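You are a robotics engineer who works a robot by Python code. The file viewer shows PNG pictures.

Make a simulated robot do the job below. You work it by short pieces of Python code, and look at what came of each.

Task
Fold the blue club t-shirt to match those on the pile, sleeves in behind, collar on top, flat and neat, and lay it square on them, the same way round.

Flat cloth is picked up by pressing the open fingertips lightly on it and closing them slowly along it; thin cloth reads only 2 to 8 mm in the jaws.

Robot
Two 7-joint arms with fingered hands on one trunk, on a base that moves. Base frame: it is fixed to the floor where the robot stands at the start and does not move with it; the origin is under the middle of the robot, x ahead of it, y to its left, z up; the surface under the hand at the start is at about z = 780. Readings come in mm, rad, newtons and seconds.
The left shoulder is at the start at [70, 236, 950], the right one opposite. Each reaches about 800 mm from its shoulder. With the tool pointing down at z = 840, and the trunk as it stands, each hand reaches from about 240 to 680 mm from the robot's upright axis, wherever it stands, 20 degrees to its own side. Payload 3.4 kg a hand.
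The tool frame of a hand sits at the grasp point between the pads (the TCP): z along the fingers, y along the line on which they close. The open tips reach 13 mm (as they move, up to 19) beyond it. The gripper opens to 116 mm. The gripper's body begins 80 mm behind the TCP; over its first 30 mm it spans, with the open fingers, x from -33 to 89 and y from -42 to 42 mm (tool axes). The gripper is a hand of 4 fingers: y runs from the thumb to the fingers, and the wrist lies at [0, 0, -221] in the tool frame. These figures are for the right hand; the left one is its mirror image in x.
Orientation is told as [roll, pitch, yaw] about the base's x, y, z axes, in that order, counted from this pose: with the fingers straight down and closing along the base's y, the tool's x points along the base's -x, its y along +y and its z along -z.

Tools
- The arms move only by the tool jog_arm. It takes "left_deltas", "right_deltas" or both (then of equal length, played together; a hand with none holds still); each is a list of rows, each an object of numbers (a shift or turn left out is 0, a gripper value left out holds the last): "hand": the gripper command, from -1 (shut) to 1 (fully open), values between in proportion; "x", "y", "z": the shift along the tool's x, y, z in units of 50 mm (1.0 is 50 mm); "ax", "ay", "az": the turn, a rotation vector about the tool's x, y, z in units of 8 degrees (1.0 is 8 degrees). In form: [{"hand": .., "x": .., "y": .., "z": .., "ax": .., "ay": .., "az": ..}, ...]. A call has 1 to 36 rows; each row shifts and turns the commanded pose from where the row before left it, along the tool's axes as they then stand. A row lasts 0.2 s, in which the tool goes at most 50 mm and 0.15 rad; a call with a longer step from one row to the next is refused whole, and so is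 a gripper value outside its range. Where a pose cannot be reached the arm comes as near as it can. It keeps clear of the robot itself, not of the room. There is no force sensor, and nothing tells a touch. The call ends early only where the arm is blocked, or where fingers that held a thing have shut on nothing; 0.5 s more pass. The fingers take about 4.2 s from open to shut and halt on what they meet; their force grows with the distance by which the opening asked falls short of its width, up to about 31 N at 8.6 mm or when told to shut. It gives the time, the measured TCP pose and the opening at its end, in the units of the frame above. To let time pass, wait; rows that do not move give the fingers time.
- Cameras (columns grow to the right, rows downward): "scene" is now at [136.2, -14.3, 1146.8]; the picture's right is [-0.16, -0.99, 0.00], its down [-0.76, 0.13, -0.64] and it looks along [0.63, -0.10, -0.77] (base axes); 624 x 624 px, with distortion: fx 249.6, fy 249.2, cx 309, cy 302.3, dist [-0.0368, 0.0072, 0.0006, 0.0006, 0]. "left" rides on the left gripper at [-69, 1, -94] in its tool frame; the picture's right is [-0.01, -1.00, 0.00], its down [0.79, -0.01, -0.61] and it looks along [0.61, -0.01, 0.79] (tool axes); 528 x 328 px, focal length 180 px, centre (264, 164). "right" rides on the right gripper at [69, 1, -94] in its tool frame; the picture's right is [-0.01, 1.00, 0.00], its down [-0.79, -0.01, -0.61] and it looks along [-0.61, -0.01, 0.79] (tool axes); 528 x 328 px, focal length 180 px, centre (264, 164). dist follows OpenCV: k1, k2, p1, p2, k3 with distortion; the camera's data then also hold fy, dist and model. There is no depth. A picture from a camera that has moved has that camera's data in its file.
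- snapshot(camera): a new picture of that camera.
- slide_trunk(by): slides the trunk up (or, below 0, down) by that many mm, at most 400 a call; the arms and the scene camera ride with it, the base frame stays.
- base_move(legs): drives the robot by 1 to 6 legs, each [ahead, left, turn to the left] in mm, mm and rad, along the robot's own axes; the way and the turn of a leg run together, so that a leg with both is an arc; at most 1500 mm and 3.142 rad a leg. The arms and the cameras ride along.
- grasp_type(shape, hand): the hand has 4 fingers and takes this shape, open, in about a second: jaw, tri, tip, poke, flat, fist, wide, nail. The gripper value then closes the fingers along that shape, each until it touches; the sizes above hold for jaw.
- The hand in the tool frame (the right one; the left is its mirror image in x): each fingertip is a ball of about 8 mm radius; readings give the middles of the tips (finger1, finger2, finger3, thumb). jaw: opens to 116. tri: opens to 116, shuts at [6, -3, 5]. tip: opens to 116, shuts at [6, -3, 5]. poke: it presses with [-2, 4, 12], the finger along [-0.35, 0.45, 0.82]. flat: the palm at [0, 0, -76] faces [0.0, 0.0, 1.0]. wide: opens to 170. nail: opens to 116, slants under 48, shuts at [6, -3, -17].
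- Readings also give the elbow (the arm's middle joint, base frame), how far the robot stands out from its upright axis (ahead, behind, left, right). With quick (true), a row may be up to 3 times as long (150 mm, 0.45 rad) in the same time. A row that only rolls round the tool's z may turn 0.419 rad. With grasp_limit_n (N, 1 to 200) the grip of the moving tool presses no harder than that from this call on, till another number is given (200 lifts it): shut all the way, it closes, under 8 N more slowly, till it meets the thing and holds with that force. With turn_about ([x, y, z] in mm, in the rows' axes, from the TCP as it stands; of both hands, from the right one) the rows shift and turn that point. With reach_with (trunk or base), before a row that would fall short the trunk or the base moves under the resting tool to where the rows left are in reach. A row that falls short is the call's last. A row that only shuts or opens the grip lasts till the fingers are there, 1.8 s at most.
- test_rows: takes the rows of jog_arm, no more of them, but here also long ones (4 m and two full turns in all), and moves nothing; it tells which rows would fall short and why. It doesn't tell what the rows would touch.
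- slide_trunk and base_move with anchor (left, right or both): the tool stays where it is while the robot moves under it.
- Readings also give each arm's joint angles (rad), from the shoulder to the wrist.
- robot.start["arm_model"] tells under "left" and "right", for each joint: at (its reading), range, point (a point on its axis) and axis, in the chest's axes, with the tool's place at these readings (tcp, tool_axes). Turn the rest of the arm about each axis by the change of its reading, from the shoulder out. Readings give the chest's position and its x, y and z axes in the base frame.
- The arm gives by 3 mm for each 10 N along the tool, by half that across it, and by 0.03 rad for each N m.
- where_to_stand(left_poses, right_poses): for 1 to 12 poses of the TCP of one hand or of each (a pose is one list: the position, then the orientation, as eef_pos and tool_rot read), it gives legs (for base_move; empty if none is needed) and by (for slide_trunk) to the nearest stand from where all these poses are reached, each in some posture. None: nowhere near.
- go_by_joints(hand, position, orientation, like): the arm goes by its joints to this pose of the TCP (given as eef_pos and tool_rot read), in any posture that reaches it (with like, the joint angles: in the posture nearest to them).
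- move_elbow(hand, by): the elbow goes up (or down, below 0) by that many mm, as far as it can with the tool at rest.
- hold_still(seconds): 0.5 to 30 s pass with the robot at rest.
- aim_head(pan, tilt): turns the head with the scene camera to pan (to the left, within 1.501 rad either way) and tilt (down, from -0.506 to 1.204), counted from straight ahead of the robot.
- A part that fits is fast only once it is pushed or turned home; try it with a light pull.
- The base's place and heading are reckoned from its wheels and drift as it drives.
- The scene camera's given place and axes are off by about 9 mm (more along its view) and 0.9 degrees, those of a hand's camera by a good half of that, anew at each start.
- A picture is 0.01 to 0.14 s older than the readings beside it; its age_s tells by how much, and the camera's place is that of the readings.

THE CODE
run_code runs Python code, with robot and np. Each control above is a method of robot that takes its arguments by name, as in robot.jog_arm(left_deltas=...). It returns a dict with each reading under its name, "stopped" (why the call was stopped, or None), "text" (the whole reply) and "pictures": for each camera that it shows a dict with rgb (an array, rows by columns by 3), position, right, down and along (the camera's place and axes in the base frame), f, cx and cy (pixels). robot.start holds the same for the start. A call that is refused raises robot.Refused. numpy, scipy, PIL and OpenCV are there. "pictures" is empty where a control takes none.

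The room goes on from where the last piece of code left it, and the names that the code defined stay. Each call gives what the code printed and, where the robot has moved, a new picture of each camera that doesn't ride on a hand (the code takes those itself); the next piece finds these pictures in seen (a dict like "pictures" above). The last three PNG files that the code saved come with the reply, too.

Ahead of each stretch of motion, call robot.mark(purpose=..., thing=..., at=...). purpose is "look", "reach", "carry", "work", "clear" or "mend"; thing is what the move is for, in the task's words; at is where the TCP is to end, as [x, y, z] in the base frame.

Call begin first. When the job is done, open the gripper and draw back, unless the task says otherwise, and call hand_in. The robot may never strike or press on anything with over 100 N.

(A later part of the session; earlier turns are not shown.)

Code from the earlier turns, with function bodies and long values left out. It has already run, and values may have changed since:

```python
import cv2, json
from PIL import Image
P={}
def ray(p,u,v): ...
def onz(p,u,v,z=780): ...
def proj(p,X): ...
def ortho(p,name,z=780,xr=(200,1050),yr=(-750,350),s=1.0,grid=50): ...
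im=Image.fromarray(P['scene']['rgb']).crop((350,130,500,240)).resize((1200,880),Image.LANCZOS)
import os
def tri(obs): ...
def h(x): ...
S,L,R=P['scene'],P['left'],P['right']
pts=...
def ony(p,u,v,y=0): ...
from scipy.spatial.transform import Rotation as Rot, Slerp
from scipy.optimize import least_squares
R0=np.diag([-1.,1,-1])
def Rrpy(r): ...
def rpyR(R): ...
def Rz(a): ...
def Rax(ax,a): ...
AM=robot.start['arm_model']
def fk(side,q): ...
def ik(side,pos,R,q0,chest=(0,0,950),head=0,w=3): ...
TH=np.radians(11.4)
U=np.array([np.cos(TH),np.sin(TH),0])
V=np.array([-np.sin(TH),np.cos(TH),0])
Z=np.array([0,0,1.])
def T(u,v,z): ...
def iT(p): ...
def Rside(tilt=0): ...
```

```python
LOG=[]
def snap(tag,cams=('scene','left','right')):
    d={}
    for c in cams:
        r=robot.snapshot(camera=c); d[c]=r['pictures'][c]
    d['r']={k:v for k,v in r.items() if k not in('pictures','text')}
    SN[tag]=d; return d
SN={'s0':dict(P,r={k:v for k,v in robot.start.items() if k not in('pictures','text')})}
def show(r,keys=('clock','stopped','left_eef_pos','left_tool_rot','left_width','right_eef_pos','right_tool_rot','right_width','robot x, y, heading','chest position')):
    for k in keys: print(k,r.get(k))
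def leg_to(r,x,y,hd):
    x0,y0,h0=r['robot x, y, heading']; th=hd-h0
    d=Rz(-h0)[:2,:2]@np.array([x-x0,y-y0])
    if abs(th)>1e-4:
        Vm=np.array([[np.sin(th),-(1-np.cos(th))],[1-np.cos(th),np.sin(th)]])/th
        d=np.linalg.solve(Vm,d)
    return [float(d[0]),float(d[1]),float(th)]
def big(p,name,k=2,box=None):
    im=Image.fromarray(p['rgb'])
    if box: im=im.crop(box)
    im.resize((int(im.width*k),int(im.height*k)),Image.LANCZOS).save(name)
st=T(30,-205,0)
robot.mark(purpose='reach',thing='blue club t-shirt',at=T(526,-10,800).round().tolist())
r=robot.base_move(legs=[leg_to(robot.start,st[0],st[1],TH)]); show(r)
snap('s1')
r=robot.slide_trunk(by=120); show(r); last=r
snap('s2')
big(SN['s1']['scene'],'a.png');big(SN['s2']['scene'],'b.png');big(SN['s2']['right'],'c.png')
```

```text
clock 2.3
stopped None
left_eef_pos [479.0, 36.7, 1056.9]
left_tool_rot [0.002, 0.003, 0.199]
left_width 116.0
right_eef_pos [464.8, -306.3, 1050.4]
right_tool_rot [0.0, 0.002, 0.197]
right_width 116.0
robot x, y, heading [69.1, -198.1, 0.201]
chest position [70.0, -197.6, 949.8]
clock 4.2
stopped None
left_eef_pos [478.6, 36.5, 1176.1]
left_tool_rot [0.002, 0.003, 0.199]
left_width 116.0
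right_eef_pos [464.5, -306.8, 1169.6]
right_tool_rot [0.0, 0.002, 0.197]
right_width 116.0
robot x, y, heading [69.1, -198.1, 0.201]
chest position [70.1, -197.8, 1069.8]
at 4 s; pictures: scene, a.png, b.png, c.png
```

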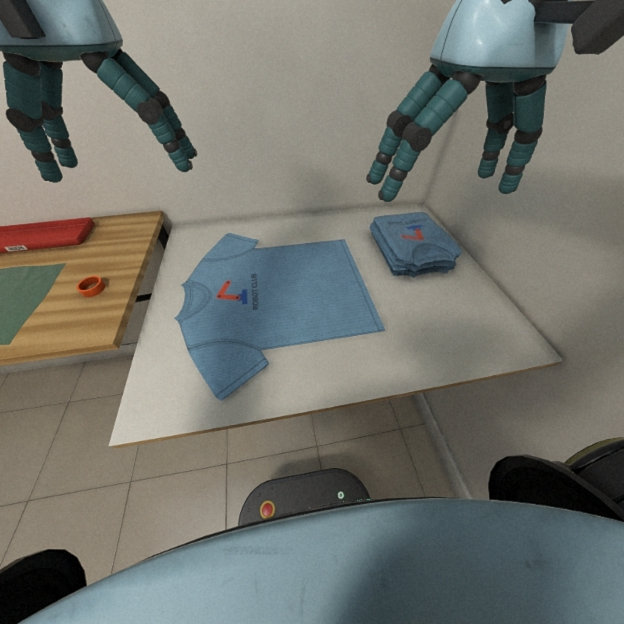

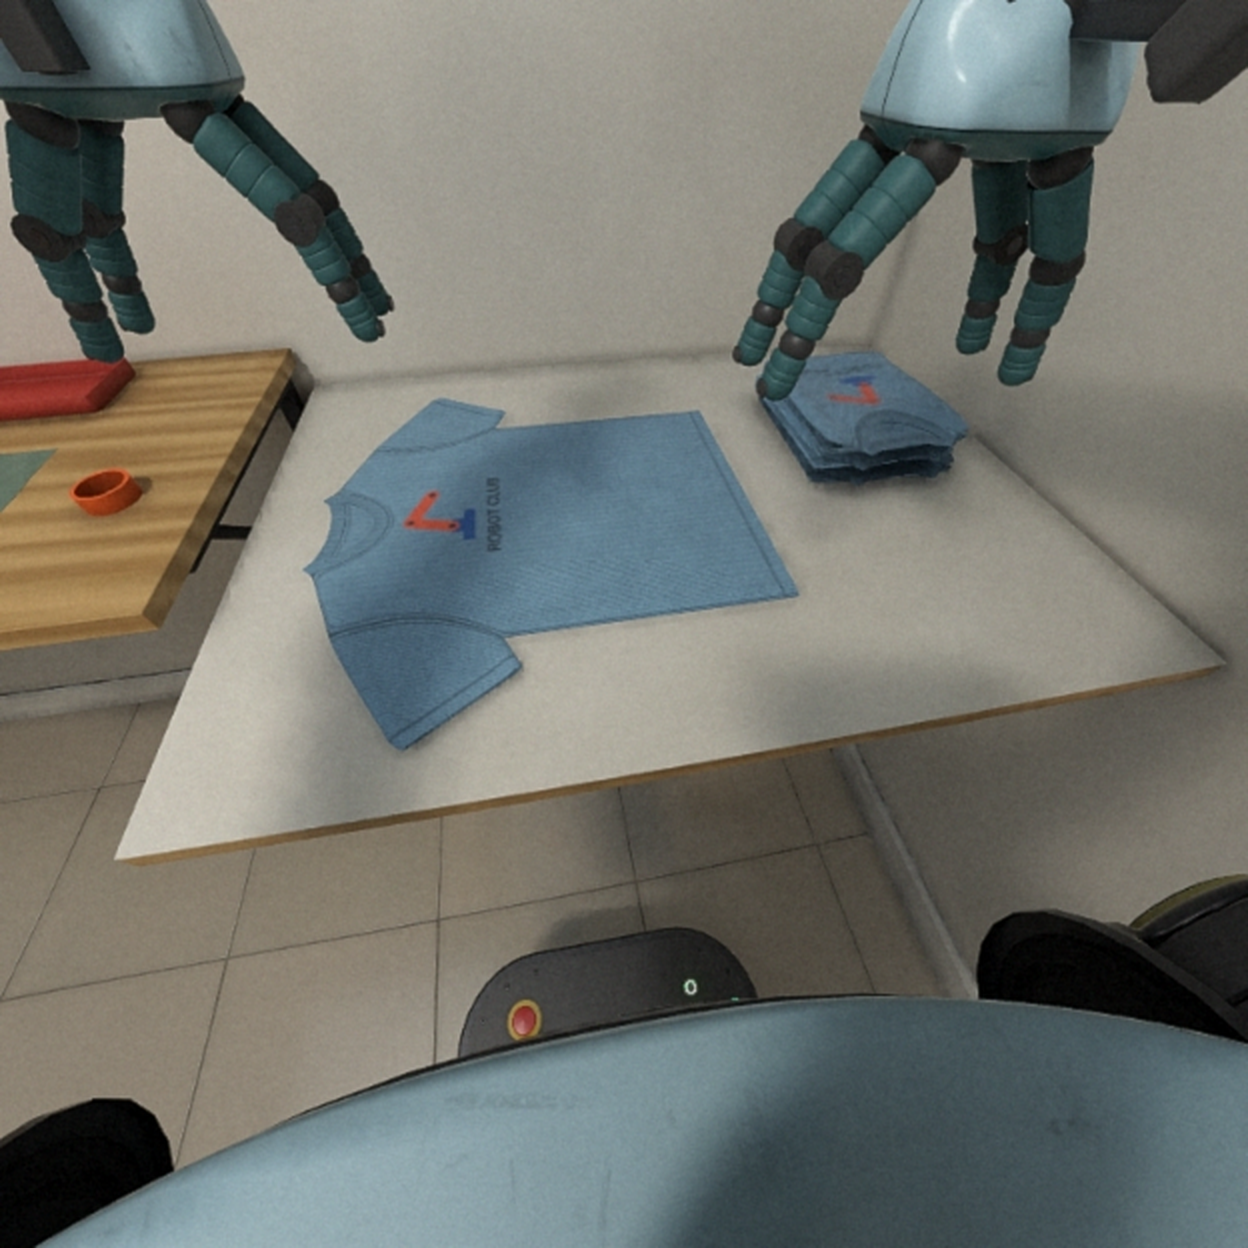

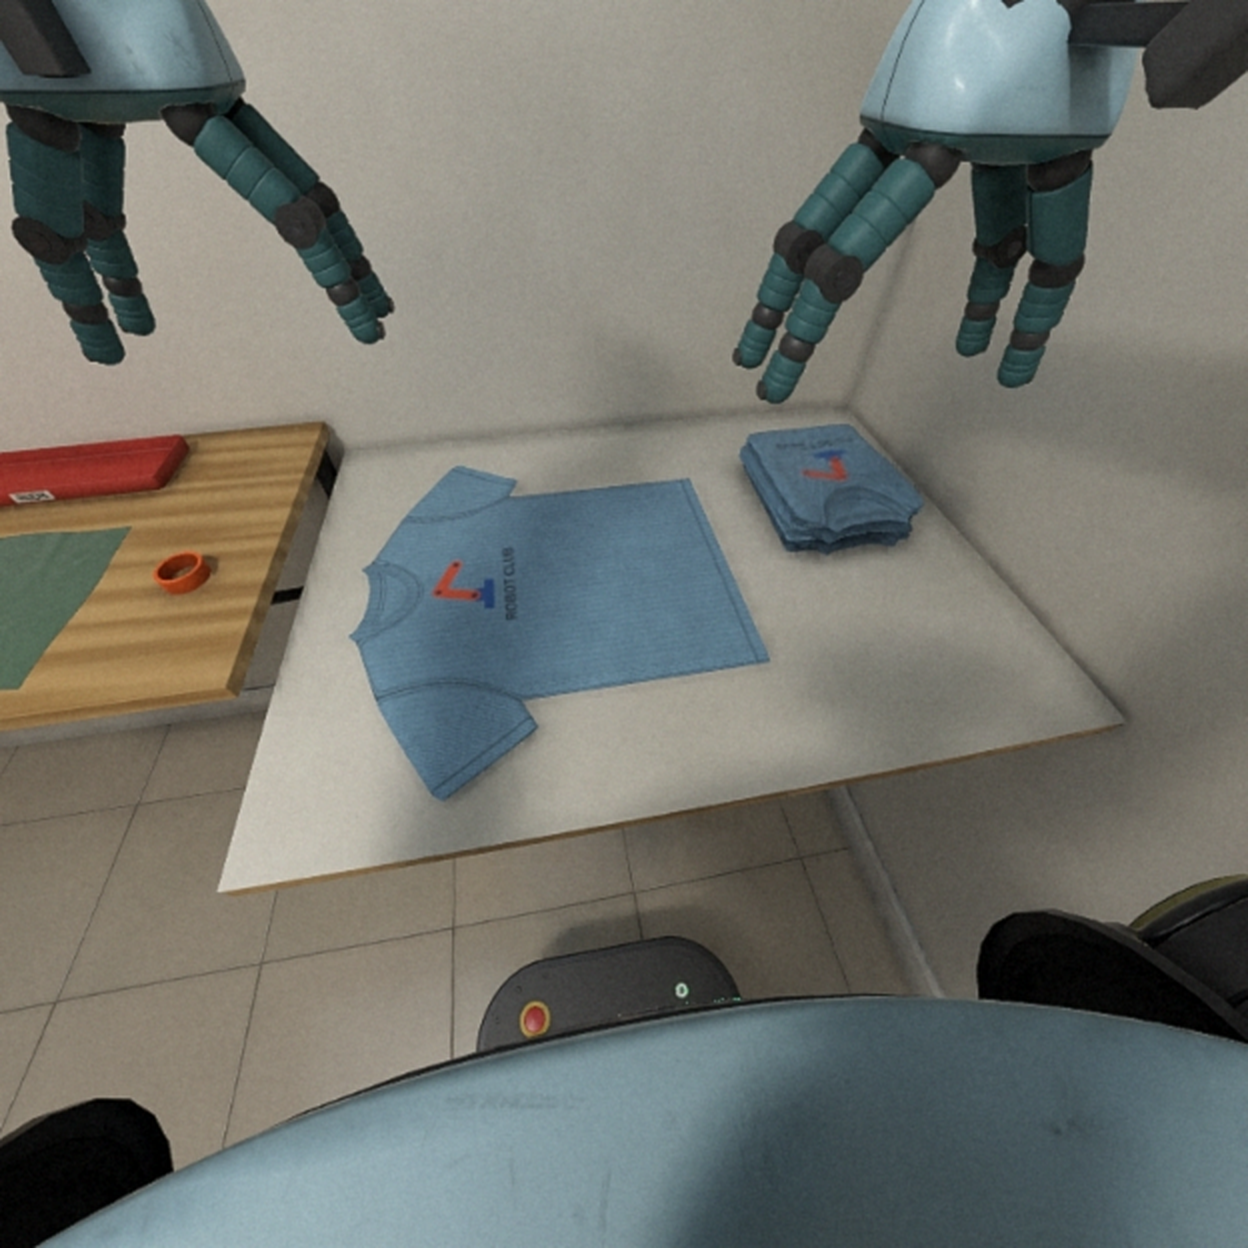

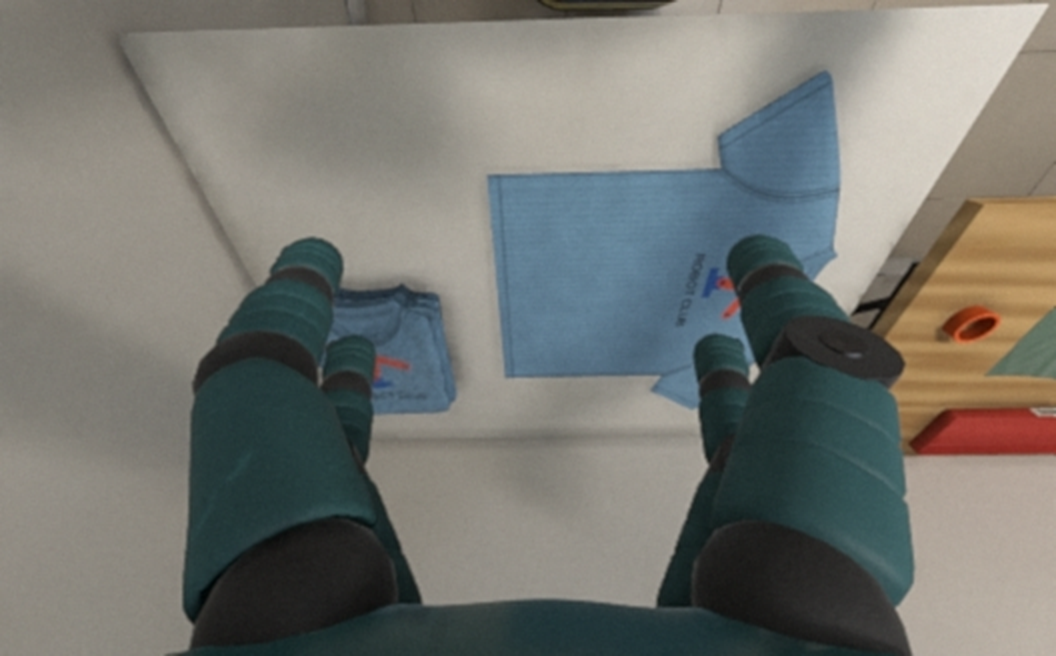

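```python
def avg(cam,n=8):
    ps=[robot.snapshot(camera=cam)['pictures'][cam] for _ in range(n)]
    p=dict(ps[0]); p['rgb']=np.mean([q['rgb'].astype(float) for q in ps],0).round().astype(np.uint8); return p
for c in ('scene','left','right'): SN['s2'][c]=avg(c)
big(SN['s2']['scene'],'a.png',11,(360,200,470,290))
big(SN['s2']['left'],'b.png',2)
big(SN['s1']['scene'],'c.png',10,(370,165,495,255))
```

```text
at 4 s; pictures: a.png, b.png, c.png
```

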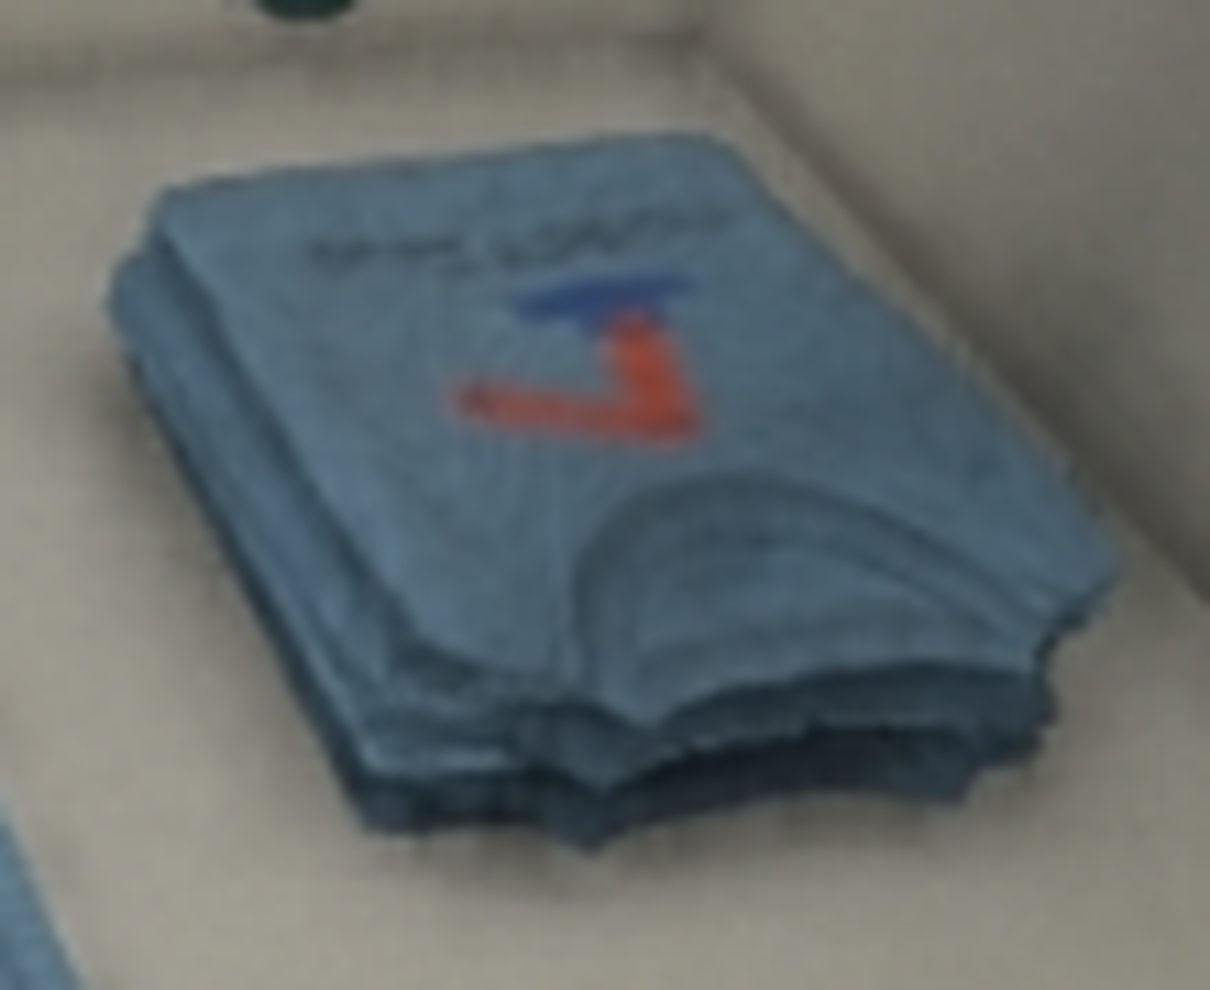

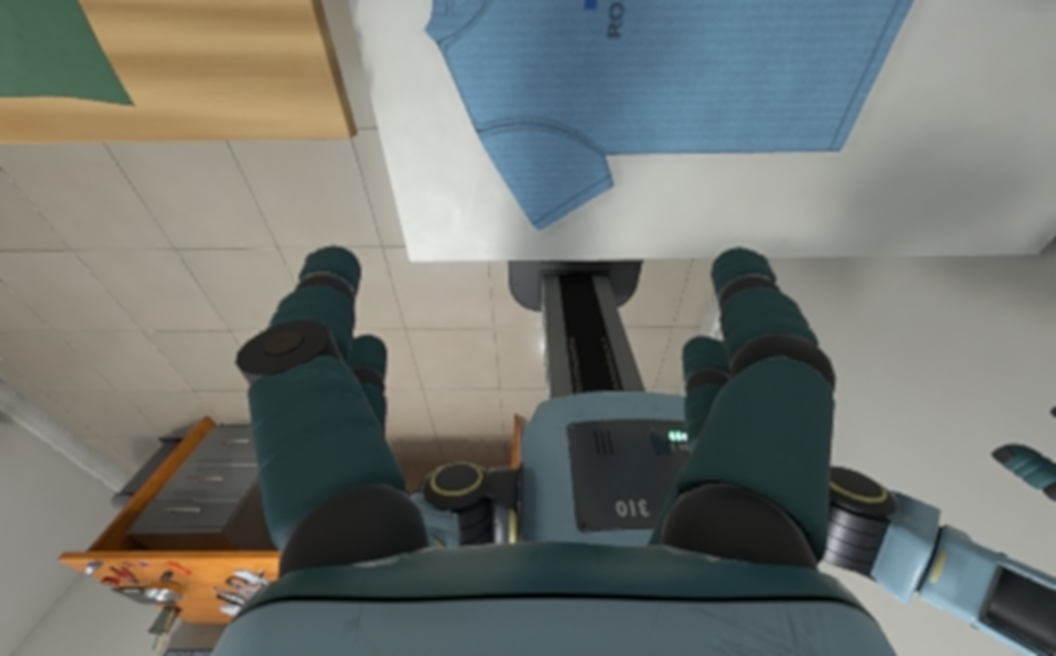

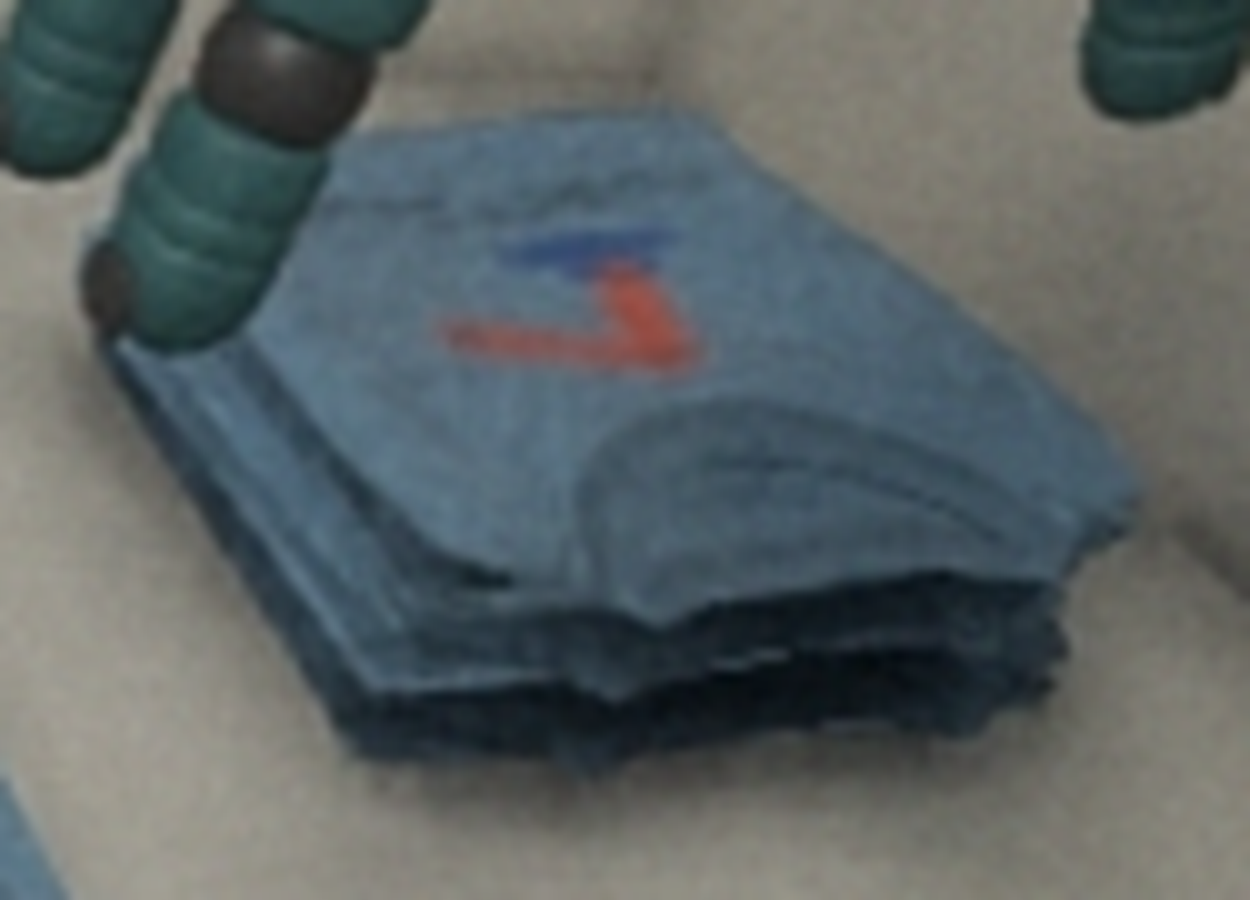

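```python
OBS={ # 2x picture coordinates
('s0','scene'):dict(st=(565,689),sl=(646,604),ua=(619,583),hn=(850,516),hf=(706,378),tNL=(331,832),cn=(396,554),cf=(386,492),fst=(459,390),fsl=(529,395),sh=(453,609)),
('s0','left'):dict(st=(664,244),sl=(770,168),ua=(759,130),tNL=(508,308),cn=(510,17),sh=(582,139)),
('s0','right'):dict(st=(743,124),sl=(631,217),ua=(646,246),hn=(394,297),hf=(484,464),fsl=(645,458),sh=(803,240)),
('s1','scene'):dict(st=(400,751),sl=(523,666),ua=(506,637),hn=(799,596),hf=(698,411),tNL=(114,858),cn=(303,570),cf=(324,499),fst=(440,399),fsl=(505,411),sh=(329,637)),
('s2','scene'):dict(st=(441,801),sl=(538,727),ua=(524,699),hn=(769,660),hf=(689,478),tNL=(218,891),cn=(349,636),cf=(362,568),fst=(456,466),fsl=(517,480),sh=(376,699)),
('s2','left'):dict(st=(538,230),sl=(614,184),ua=(606,154),hn=(840,151),tNL=(410,261),cn=(426,29),sh=(477,133)),
('s2','right'):dict(st=(828,70),sl=(718,138),ua=(721,169),hn=(488,175),hf=(505,377),tNL=(1049,4),cn=(837,256),fsl=(652,390),sh=(840,189)),
}
PO=[] # pile points, native px
def cz(x,y,k,x0,y0): return (x0+(x+.5)/k-.5,y0+(y+.5)/k-.5)
pile_obs={'pe':[('s2','scene',cz(672,425,11,360,200)),('s1','scene',cz(668,355,10,370,165)),('s0','scene',cz(635,368,8,350,130))],
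'pt':[('s2','scene',cz(475,402,11,360,200)),('s1','scene',cz(468,338,10,370,165)),('s0','scene',cz(505,369,8,350,130)),('s2','right',(h(404),h(366)))],
'pc1':[('s2','scene',cz(650,730,11,360,200)),('s1','scene',cz(660,628,10,370,165)),('s0','scene',cz(700,542,8,350,130))],
'pc2':[('s2','scene',cz(610,790,11,360,200)),('s1','scene',cz(615,700,10,370,165)),('s0','scene',cz(675,602,8,350,130))],
'pc3':[('s2','scene',cz(592,855,11,360,200)),('s1','scene',cz(592,778,10,370,165)),('s2','right',(h(403),h(283)))],
'pNR':[('s2','scene',cz(1122,570,11,360,200)),('s1','scene',cz(1145,495,10,370,165)),('s0','scene',cz(968,432,8,350,130))]}
CAL={c:np.zeros(6) for c in('scene','left','right')}
def fix(p,cam,cal=None,odo=None):
    c=(cal or CAL)[cam]; B=np.array([p['right'],p['down'],p['along']]).T
    B2=B@Rot.from_rotvec(c[3:]).as_matrix(); pos=np.array(p['position'])+B@c[:3]
    if odo is not None:
        Ro=Rz(odo[2]); B2=Ro@B2; pos=Ro@pos+[odo[0],odo[1],0]
    q=dict(p); q.update(position=pos,right=B2[:,0],down=B2[:,1],along=B2[:,2]); return q
names=sorted({k for o in OBS.values() for k in o}); pn=list(pile_obs)
x0=np.r_[np.zeros(18),np.zeros(3),780.,np.concatenate([onz(SN['s2']['scene'],*map(h,OBS[('s2','scene')][k]))[:2] for k in names]),
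  np.concatenate([onz(SN['s2']['scene'],*pile_obs[k][0][2],820) for k in pn])]
tipobs={'left':{0:(101,343),1:(137,316),2:(373,299),3:(362,323)},'right':{0:(778,385),1:(752,349),2:(972,340),3:(1016,369)}}
def tipsW(r,s): return np.array(r[s+'_eef_pos'])+np.array(r[s+'_fingertips'])@Rrpy(r[s+'_tool_rot']).T
def unpack(x):
    cal={c:x[6*i:6*i+6] for i,c in enumerate(('scene','left','right'))}
    pts={k:np.r_[x[22+2*i:24+2*i],x[21]+(0 if k=='tNL' else 3)] for i,k in enumerate(names)}
    o=22+2*len(names)
    pts.update({k:x[o+3*i:o+3*i+3] for i,k in enumerate(pn)})
    return cal,x[18:21],pts
def res(x):
    cal,odo,pts=unpack(x); out=[]
    g=lambda t,c: fix(SN[t][c],c,cal,odo if t=='s0' else None)
    for (t,c),o in OBS.items():
        p=g(t,c)
        for k,uv in o.items(): out+=list((proj(p,pts[k])-[h(uv[0]),h(uv[1])])/0.6)
    for k,o in pile_obs.items():
        for t,c,uv in o: out+=list((proj(g(t,c),pts[k])-uv)/0.6)
    for s in tipobs:
        W=tipsW(SN['s2']['r'],s)
        for i,uv in tipobs[s].items(): out+=list((proj(g('s2','scene'),W[i])-[h(uv[0]),h(uv[1])])/2.0)
    for c,sp,sr in(('scene',6,.01),('left',3,.006),('right',3,.006)): out+=list(cal[c][:3]/sp)+list(cal[c][3:]/sr)
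    out+=list(odo/[4,4,.006])+[(x[21]-780)/5]
    return np.array(out)
s=least_squares(res,x0,loss='soft_l1',x_scale='jac'); cal,odo,pts=unpack(s.x); CAL.update(cal)
print({c:np.r_[v[:3],np.degrees(v[3:])] for c,v in cal.items()},odo,s.x[21],np.sqrt(np.mean(s.fun**2)))
print('sd z',np.sqrt(np.linalg.inv(s.jac.T@s.jac)[21,21]))
for k,v in pts.items(): print(k,iT(v))
for s_ in tipobs: print(proj(fix(SN['s2']['scene'],'scene'),tipsW(SN['s2']['r'],s_))*2+.5)
def orthoT(p,cam,name,z=783,ur=(270,1000),vr=(-830,150),s=1.2,grid=50):
    q=fix(p,cam); Rt=Rz(-TH)
    for k in('position','right','down','along'): q[k]=Rt@q[k]
    return ortho(q,name,z,ur,vr,s,grid)
orthoT(SN['s2']['scene'],'scene','a.png')
orthoT(SN['s2']['scene'],'scene','b.png',z=pts['pe'][2],ur=(560,930),vr=(-820,-460),s=3)
```

```text
Traceback (most recent call last):
  File "code7", line 50, in <module>
    s=least_squares(res,x0,loss='soft_l1',x_scale='jac'); cal,odo,pts=unpack(s.x); CAL.update(cal)
  File "code7", line 45, in res
    W=tipsW(SN['s2']['r'],s)
  File "code7", line 29, in tipsW
    def tipsW(r,s): return np.array(r[s+'_eef_pos'])+np.array(r[s+'_fingertips'])@Rrpy(r[s+'_tool_rot']).T
                                    ~^^^^^^^^^^^^^^
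KeyError: 'left_eef_pos'
at 4 s; pictures: none, as the robot has not moved
```

```python
print(SN['s2']['r'].keys())
SN['s2']['r']=last
s=least_squares(res,x0,loss='soft_l1',x_scale='jac'); cal,odo,pts=unpack(s.x); CAL.update(cal)
print({c:np.r_[v[:3],np.degrees(v[3:])] for c,v in cal.items()},odo,s.x[21],np.sqrt(np.mean(s.fun**2)))
print('sd z',np.sqrt(np.linalg.inv(s.jac.T@s.jac)[21,21]))
for k,v in pts.items(): print(k,iT(v))
for s_ in tipobs: print(proj(fix(SN['s2']['scene'],'scene'),tipsW(SN['s2']['r'],s_))*2+.5)
def orthoT(p,cam,name,z=783,ur=(270,1000),vr=(-830,150),s=1.2,grid=50):
    q=fix(p,cam); Rt=Rz(-TH)
    for k in('position','right','down','along'): q[k]=Rt@q[k]
    return ortho(q,name,z,ur,vr,s,grid)
orthoT(SN['s2']['scene'],'scene','a.png')
orthoT(SN['s2']['scene'],'scene','b.png',z=pts['pe'][2],ur=(560,930),vr=(-820,-460),s=3)
def snap(tag,cams=('scene','left','right'),n=3):
    d={c:avg(c,n) for c in cams}; d['r']=last; SN[tag]=d; return d
```

```text
dict_keys(['stopped', 'taken'])
{'scene': array([ -8.49,  -2.49, -14.82,  -0.1 ,   0.37,  -0.44]), 'left': array([-1.  ,  1.7 , -5.32, -0.55, -0.32,  0.15]), 'right': array([-2.2 , -2.23,  1.72, -0.17,  0.07, -0.24])} [ 0.51 -2.53  0.  ] 780.0937037488164 1.4437096213674667
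sd z 1.991302499186954
cf [678.27  55.16 783.09]
cn [562.54  52.69 783.09]
fsl [ 844.21 -162.13  783.09]
fst [897.94 -66.26 783.09]
hf [ 805.84 -440.56  783.09]
hn [ 447.39 -446.56  783.09]
sh [466.15   6.8  783.09]
sl [ 405.96 -170.32  783.09]
st [342.06 -70.95 783.09]
tNL [290.36 123.62 780.09]
ua [ 441.44 -155.45  783.09]
pe [ 714.77 -646.78  833.17]
pt [ 732.16 -599.22  831.83]
pc1 [ 605.25 -589.82  827.59]
pc2 [ 603.01 -585.28  808.89]
pc3 [ 600.86 -586.87  787.71]
pNR [ 641.65 -741.82  829.2 ]
[[136.47 317.49]
 [103.76 346.89]
 [364.   326.81]
 [375.71 301.38]]
[[ 775.61  383.39]
 [ 753.47  348.19]
 [ 972.51  339.25]
 [1016.58  370.63]]
at 4 s; pictures: a.png, b.png
```

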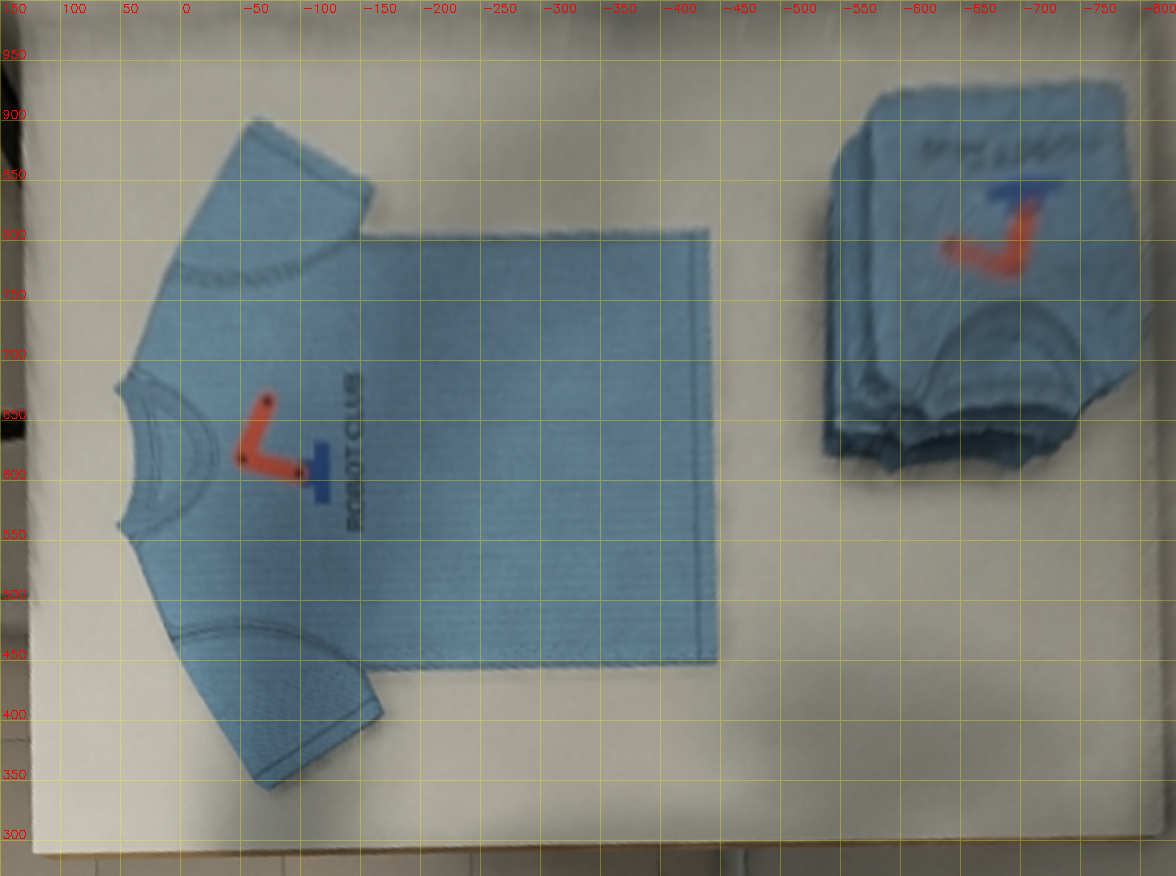

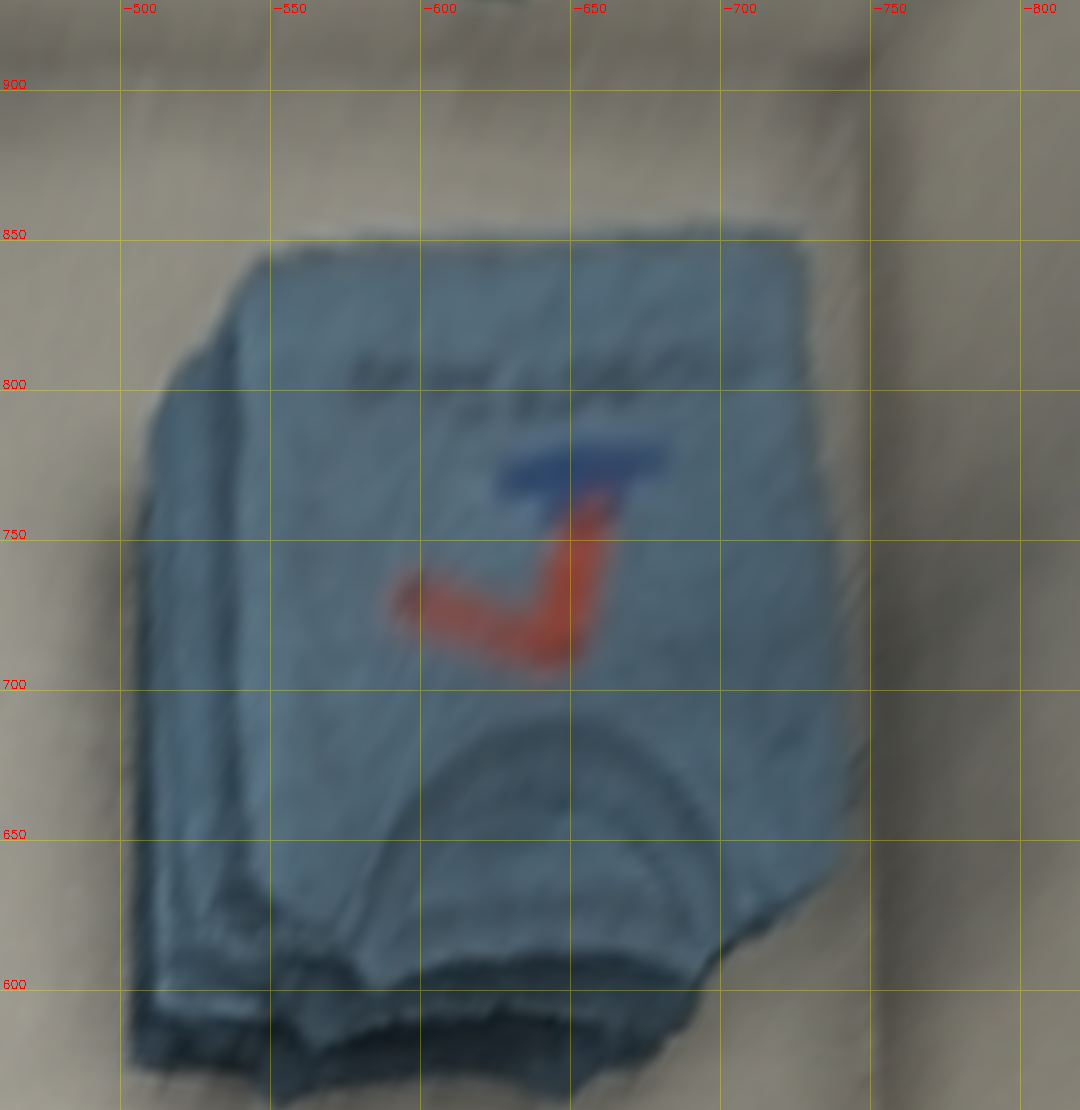

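```python
tipobs['left']={1:(101,343),0:(137,316),3:(373,299),2:(362,323)}
s=least_squares(res,s.x,loss='soft_l1',x_scale='jac'); cal,odo,pts=unpack(s.x); CAL.update(cal)
print({c:np.r_[v[:3],np.degrees(v[3:])] for c,v in cal.items()},odo,s.x[21],np.sqrt(np.mean(s.fun**2)))
for k,v in pts.items(): print(k,iT(v))
orthoT(SN['s2']['scene'],'scene','a.png',ur=(320,920),vr=(-480,100),s=2)
orthoT(SN['s2']['right'],'right','b.png',z=820,ur=(560,930),vr=(-820,-460),s=2.5)
orthoT(SN['s2']['left'],'left','c.png',ur=(270,700),vr=(-480,150),s=1.8)
import shutil; print(shutil.which('gcc'),shutil.which('cc'),shutil.which('g++'))
```

```text
{'scene': array([ -7.6 ,  -2.34, -14.05,  -0.12,   0.34,  -0.55]), 'left': array([-0.63,  1.58, -4.2 , -0.55, -0.23,  0.09]), 'right': array([-2.64, -2.37,  2.36, -0.15,  0.1 , -0.35])} [ 0.49 -2.84  0.  ] 779.550583685855 0.612207075565227
cf [677.05  54.49 782.55]
cn [561.68  51.88 782.55]
fsl [ 843.35 -162.22  782.55]
fst [896.56 -66.35 782.55]
hf [ 805.83 -440.54  782.55]
hn [ 447.65 -447.23  782.55]
sh [465.47   5.88 782.55]
sl [ 405.7  -171.17  782.55]
st [341.66 -71.99 782.55]
tNL [289.65 122.25 779.55]
ua [ 441.11 -156.25  782.55]
pe [ 715.38 -646.86  832.66]
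pt [ 732.63 -599.24  831.31]
pc1 [ 605.7  -590.02  827.18]
pc2 [ 603.47 -585.55  808.46]
pc3 [ 601.32 -587.17  787.27]
pNR [ 642.5  -742.05  828.76]
None None None
at 4 s; pictures: a.png, b.png, c.png
```

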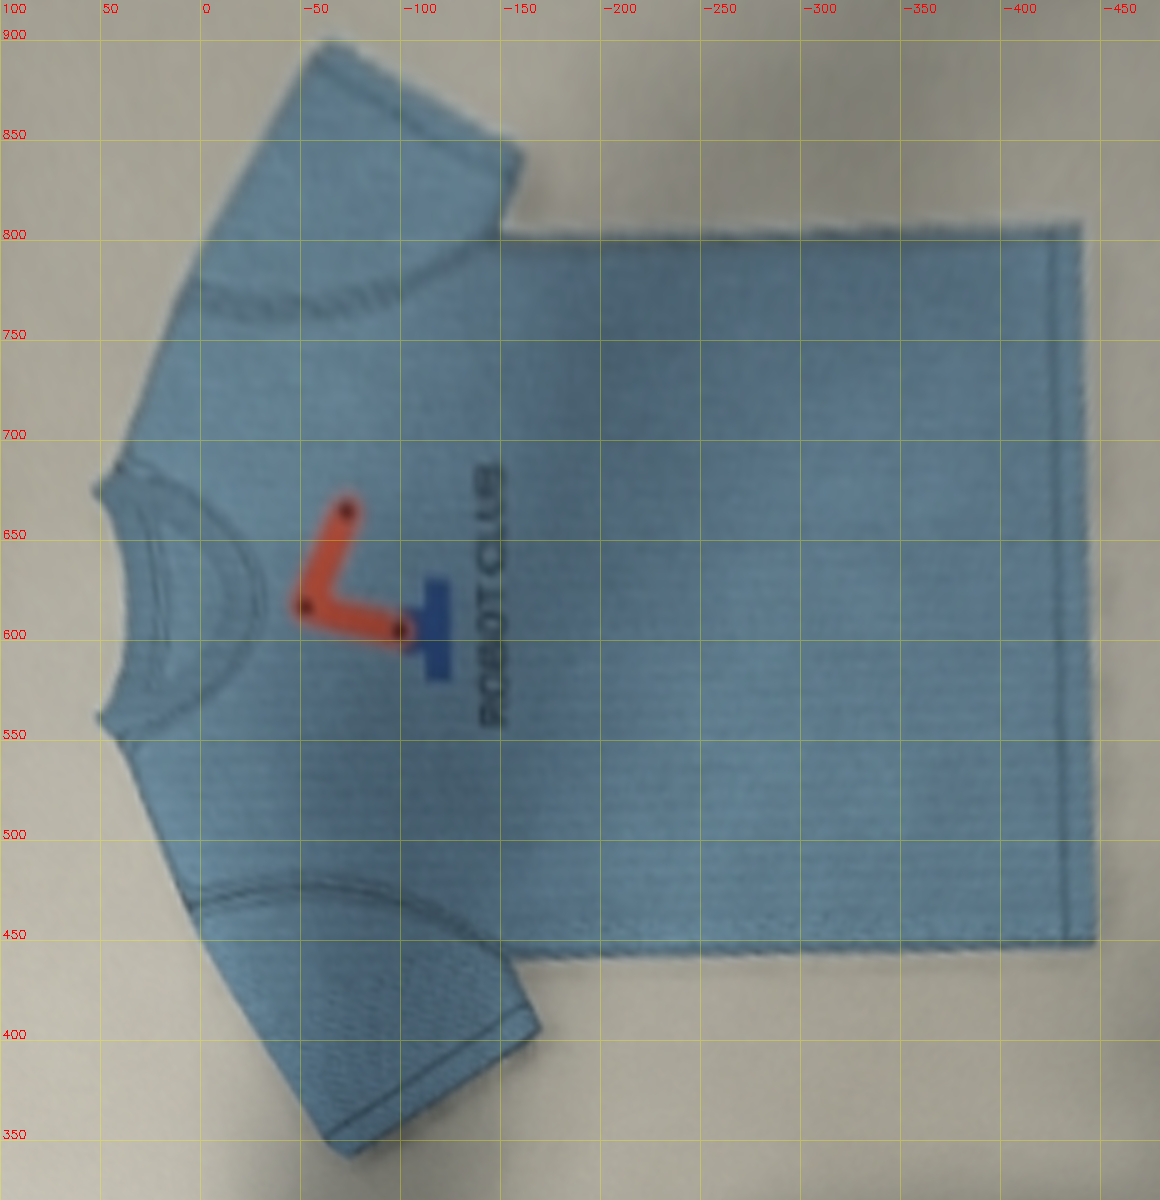

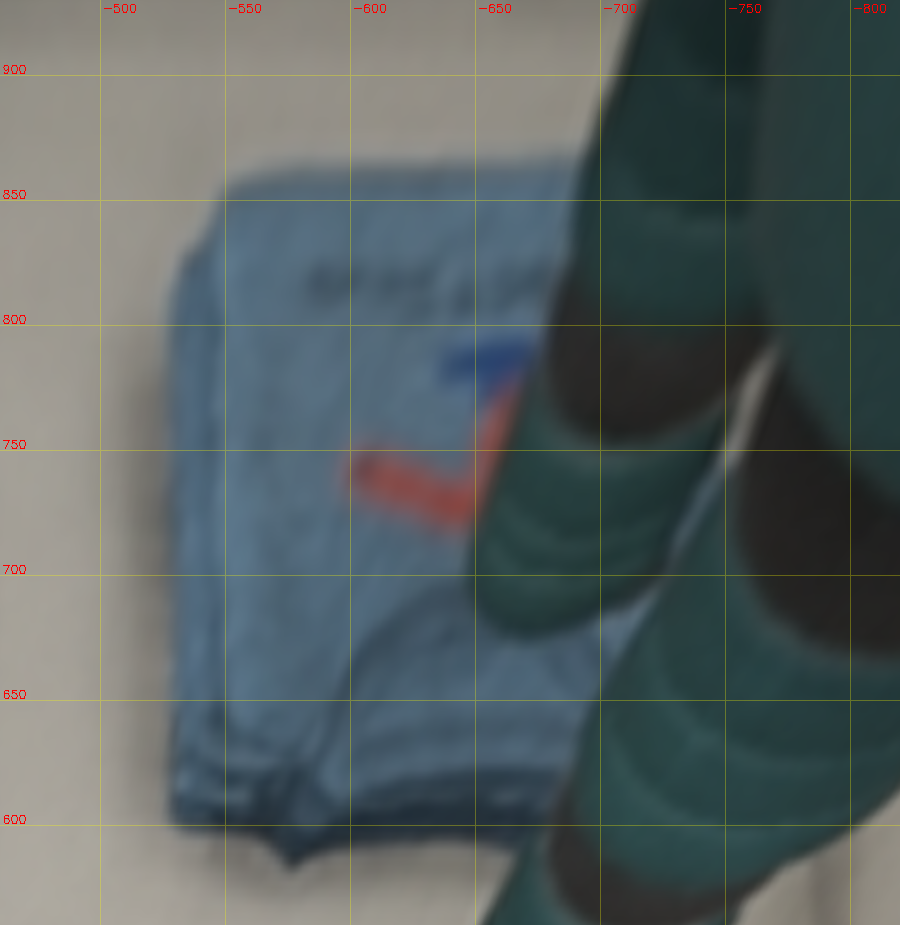

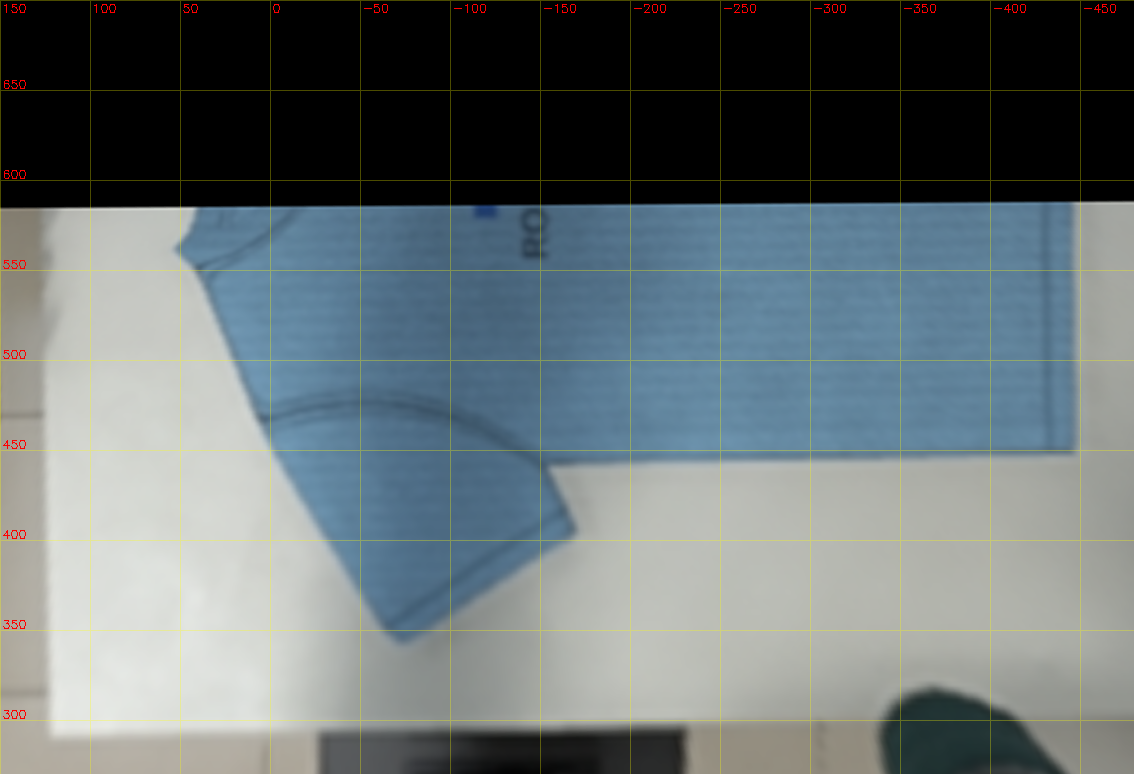

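```python
SIDES=('left','right')
CMD={}
def sync(r):
    for s in SIDES: CMD[s]=(np.array(r[s+'_eef_pos'],float),Rrpy(r[s+'_tool_rot']))
sync(last)
def hv(w): return float(np.clip(2*w/116-1,-1,1))
def rows_of(s,poses):
    p,R=CMD[s]; rows=[]
    for P_,R_,w in poses:
        d=R.T@(P_-p)/50; a=Rot.from_matrix(R.T@R_).as_rotvec()/np.radians(8)
        row=dict(x=float(d[0]),y=float(d[1]),z=float(d[2]),ax=float(a[0]),ay=float(a[1]),az=float(a[2]))
        if w is not None: row['hand']=hv(w)
        rows.append(row); p,R=P_,R_
    return rows
def ease(n,k=0.6):
    t=np.arange(1,n+1)/n; return (1-k)*t+k*(t*t*(3-2*t))
def seg(a,b,n,w=None,k=0.6):
    sl=Slerp([0,1],Rot.from_matrix([a[1],b[1]]))
    return [(a[0]+(b[0]-a[0])*t,sl(min(t,1)).as_matrix(),w) for t in ease(n,k)]
def status(r):
    print('t',r['clock'],'stopped',r['stopped'])
    for s in SIDES:
        p=np.array(r[s+'_eef_pos']); R=Rrpy(r[s+'_tool_rot'])
        print(s,'uvz',iT(p),'err',iT(p-CMD[s][0]),'rot err',np.degrees(Rot.from_matrix(R@CMD[s][1].T).as_rotvec()),'w',r[s+'_width'])
        print('   tips',r[s+'_fingertips'],'tip z',tipsW(r,s)[:,2]-8,'q',r[s+'_joint angles'])
    print('chest',iT(r['chest position']),r['robot x, y, heading'])
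def go(left=None,right=None,test=False,quiet=False,**kw):
    global last
    a={}
    if left: a['left_deltas']=rows_of('left',left)
    if right: a['right_deltas']=rows_of('right',right)
    if test:
        print(robot.test_rows(**a)['text']); return
    r=robot.jog_arm(**a,**kw); last=r
    if left: CMD['left']=left[-1][:2]
    if right: CMD['right']=right[-1][:2]
    if not quiet or r['stopped']: status(r)
    return r
G1={'left':(519.5,-11),'right':(525.5,-416)}
def Rside(tilt=0,dy=0.014): return Rax(V,-np.radians(tilt))@Rz(TH+dy+np.pi/2)@R0
pl={s:seg(CMD[s],(T(*G1[s],815),Rside()),15,w=52) for s in SIDES}
go(**pl,test=True)
robot.mark(purpose='reach',thing='blue club t-shirt, near fold line at shoulder and hem',at=T(*G1['right'],797).round().tolist())
r=go(**pl); print(r['text'])
d=snap('g1a'); big(d['left'],'a.png');big(d['right'],'b.png')
```

```text
every row is in reach
left fingertips at the last pose, as now bent (base frame): [[443.0, 96.0, 811.0], [451.0, 59.0, 811.0], [580.0, 87.0, 811.0], [572.0, 124.0, 811.0]]
right fingertips at the last pose, as now bent (base frame): [[537.0, -336.0, 811.0], [529.0, -299.0, 811.0], [658.0, -271.0, 811.0], [666.0, -308.0, 811.0]]
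t 8.5 stopped None
left uvz [518.87 -10.97 815.8 ] err [-0.63  0.03  0.8 ] rot err [-0.15  0.14  0.01] w 51.8
   tips [[-18.6, 33.5, 3.4], [18.7, 34.3, 4.0], [19.2, -34.0, 4.3], [-18.9, -34.2, 5.4]] tip z [804.46 803.94 803.44 802.26] q [1.977, 0.703, -2.192, 1.712, -1.293, 1.194, 0.873]
right uvz [ 525.29 -415.22  817.  ] err [-0.21  0.78  2.  ] rot err [ 0.26 -0.12  0.01] w 50.5
   tips [[18.9, 34.7, 5.1], [-19.5, 34.0, 4.5], [-18.9, -33.8, 5.3], [18.5, -34.5, 5.0]] tip z [803.72 804.48 803.88 804.03] q [1.972, 0.728, -2.187, 1.693, -1.302, 1.203, 0.812]
chest [  30.8  -207.48 1069.4 ] [69.1, -198.1, 0.201]
clock: 8.5
left_eef_pos: [510.8, 91.8, 815.8]
left_tool_rot: [0.003, 0.002, 1.784]
left_width: 51.8
left_shape: jaw
left_fingertips: [[-18.6, 33.5, 3.4], [18.7, 34.3, 4.0], [19.2, -34.0, 4.3], [-18.9, -34.2, 5.4]]
left_joint angles: [1.977, 0.703, -2.192, 1.712, -1.293, 1.194, 0.873]
left_elbow: [266.0, 245.0, 1143.0]
right_eef_pos: [597.0, -303.2, 817.0]
right_tool_rot: [-0.003, -0.004, 1.784]
right_width: 50.5
right_shape: jaw
right_fingertips: [[18.9, 34.7, 5.1], [-19.5, 34.0, 4.5], [-18.9, -33.8, 5.3], [18.5, -34.5, 5.0]]
right_joint angles: [1.972, 0.728, -2.187, 1.693, -1.302, 1.203, 0.812]
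right_elbow: [421.0, -535.0, 1140.0]
left joints allow a turn about the tool's z of: [3.84, -2.269]
right joints allow a turn about the tool's z of: [2.269, -3.84]
trunk travel left (down, up): [-577.0, 363.0]
robot x, y, heading: [69.1, -198.1, 0.201]
stands out: [560.0, 260.0, 470.0, 480.0]
chest position: [71.2, -197.3, 1069.4]
chest axes: [[0.9802, 0.1979, -0.003], [-0.1979, 0.9802, 0.0], [0.003, 0.0006, 1.0]]
head pan, tilt: [-0.164, 0.88]
at 9 s; pictures: scene, a.png, b.png
```

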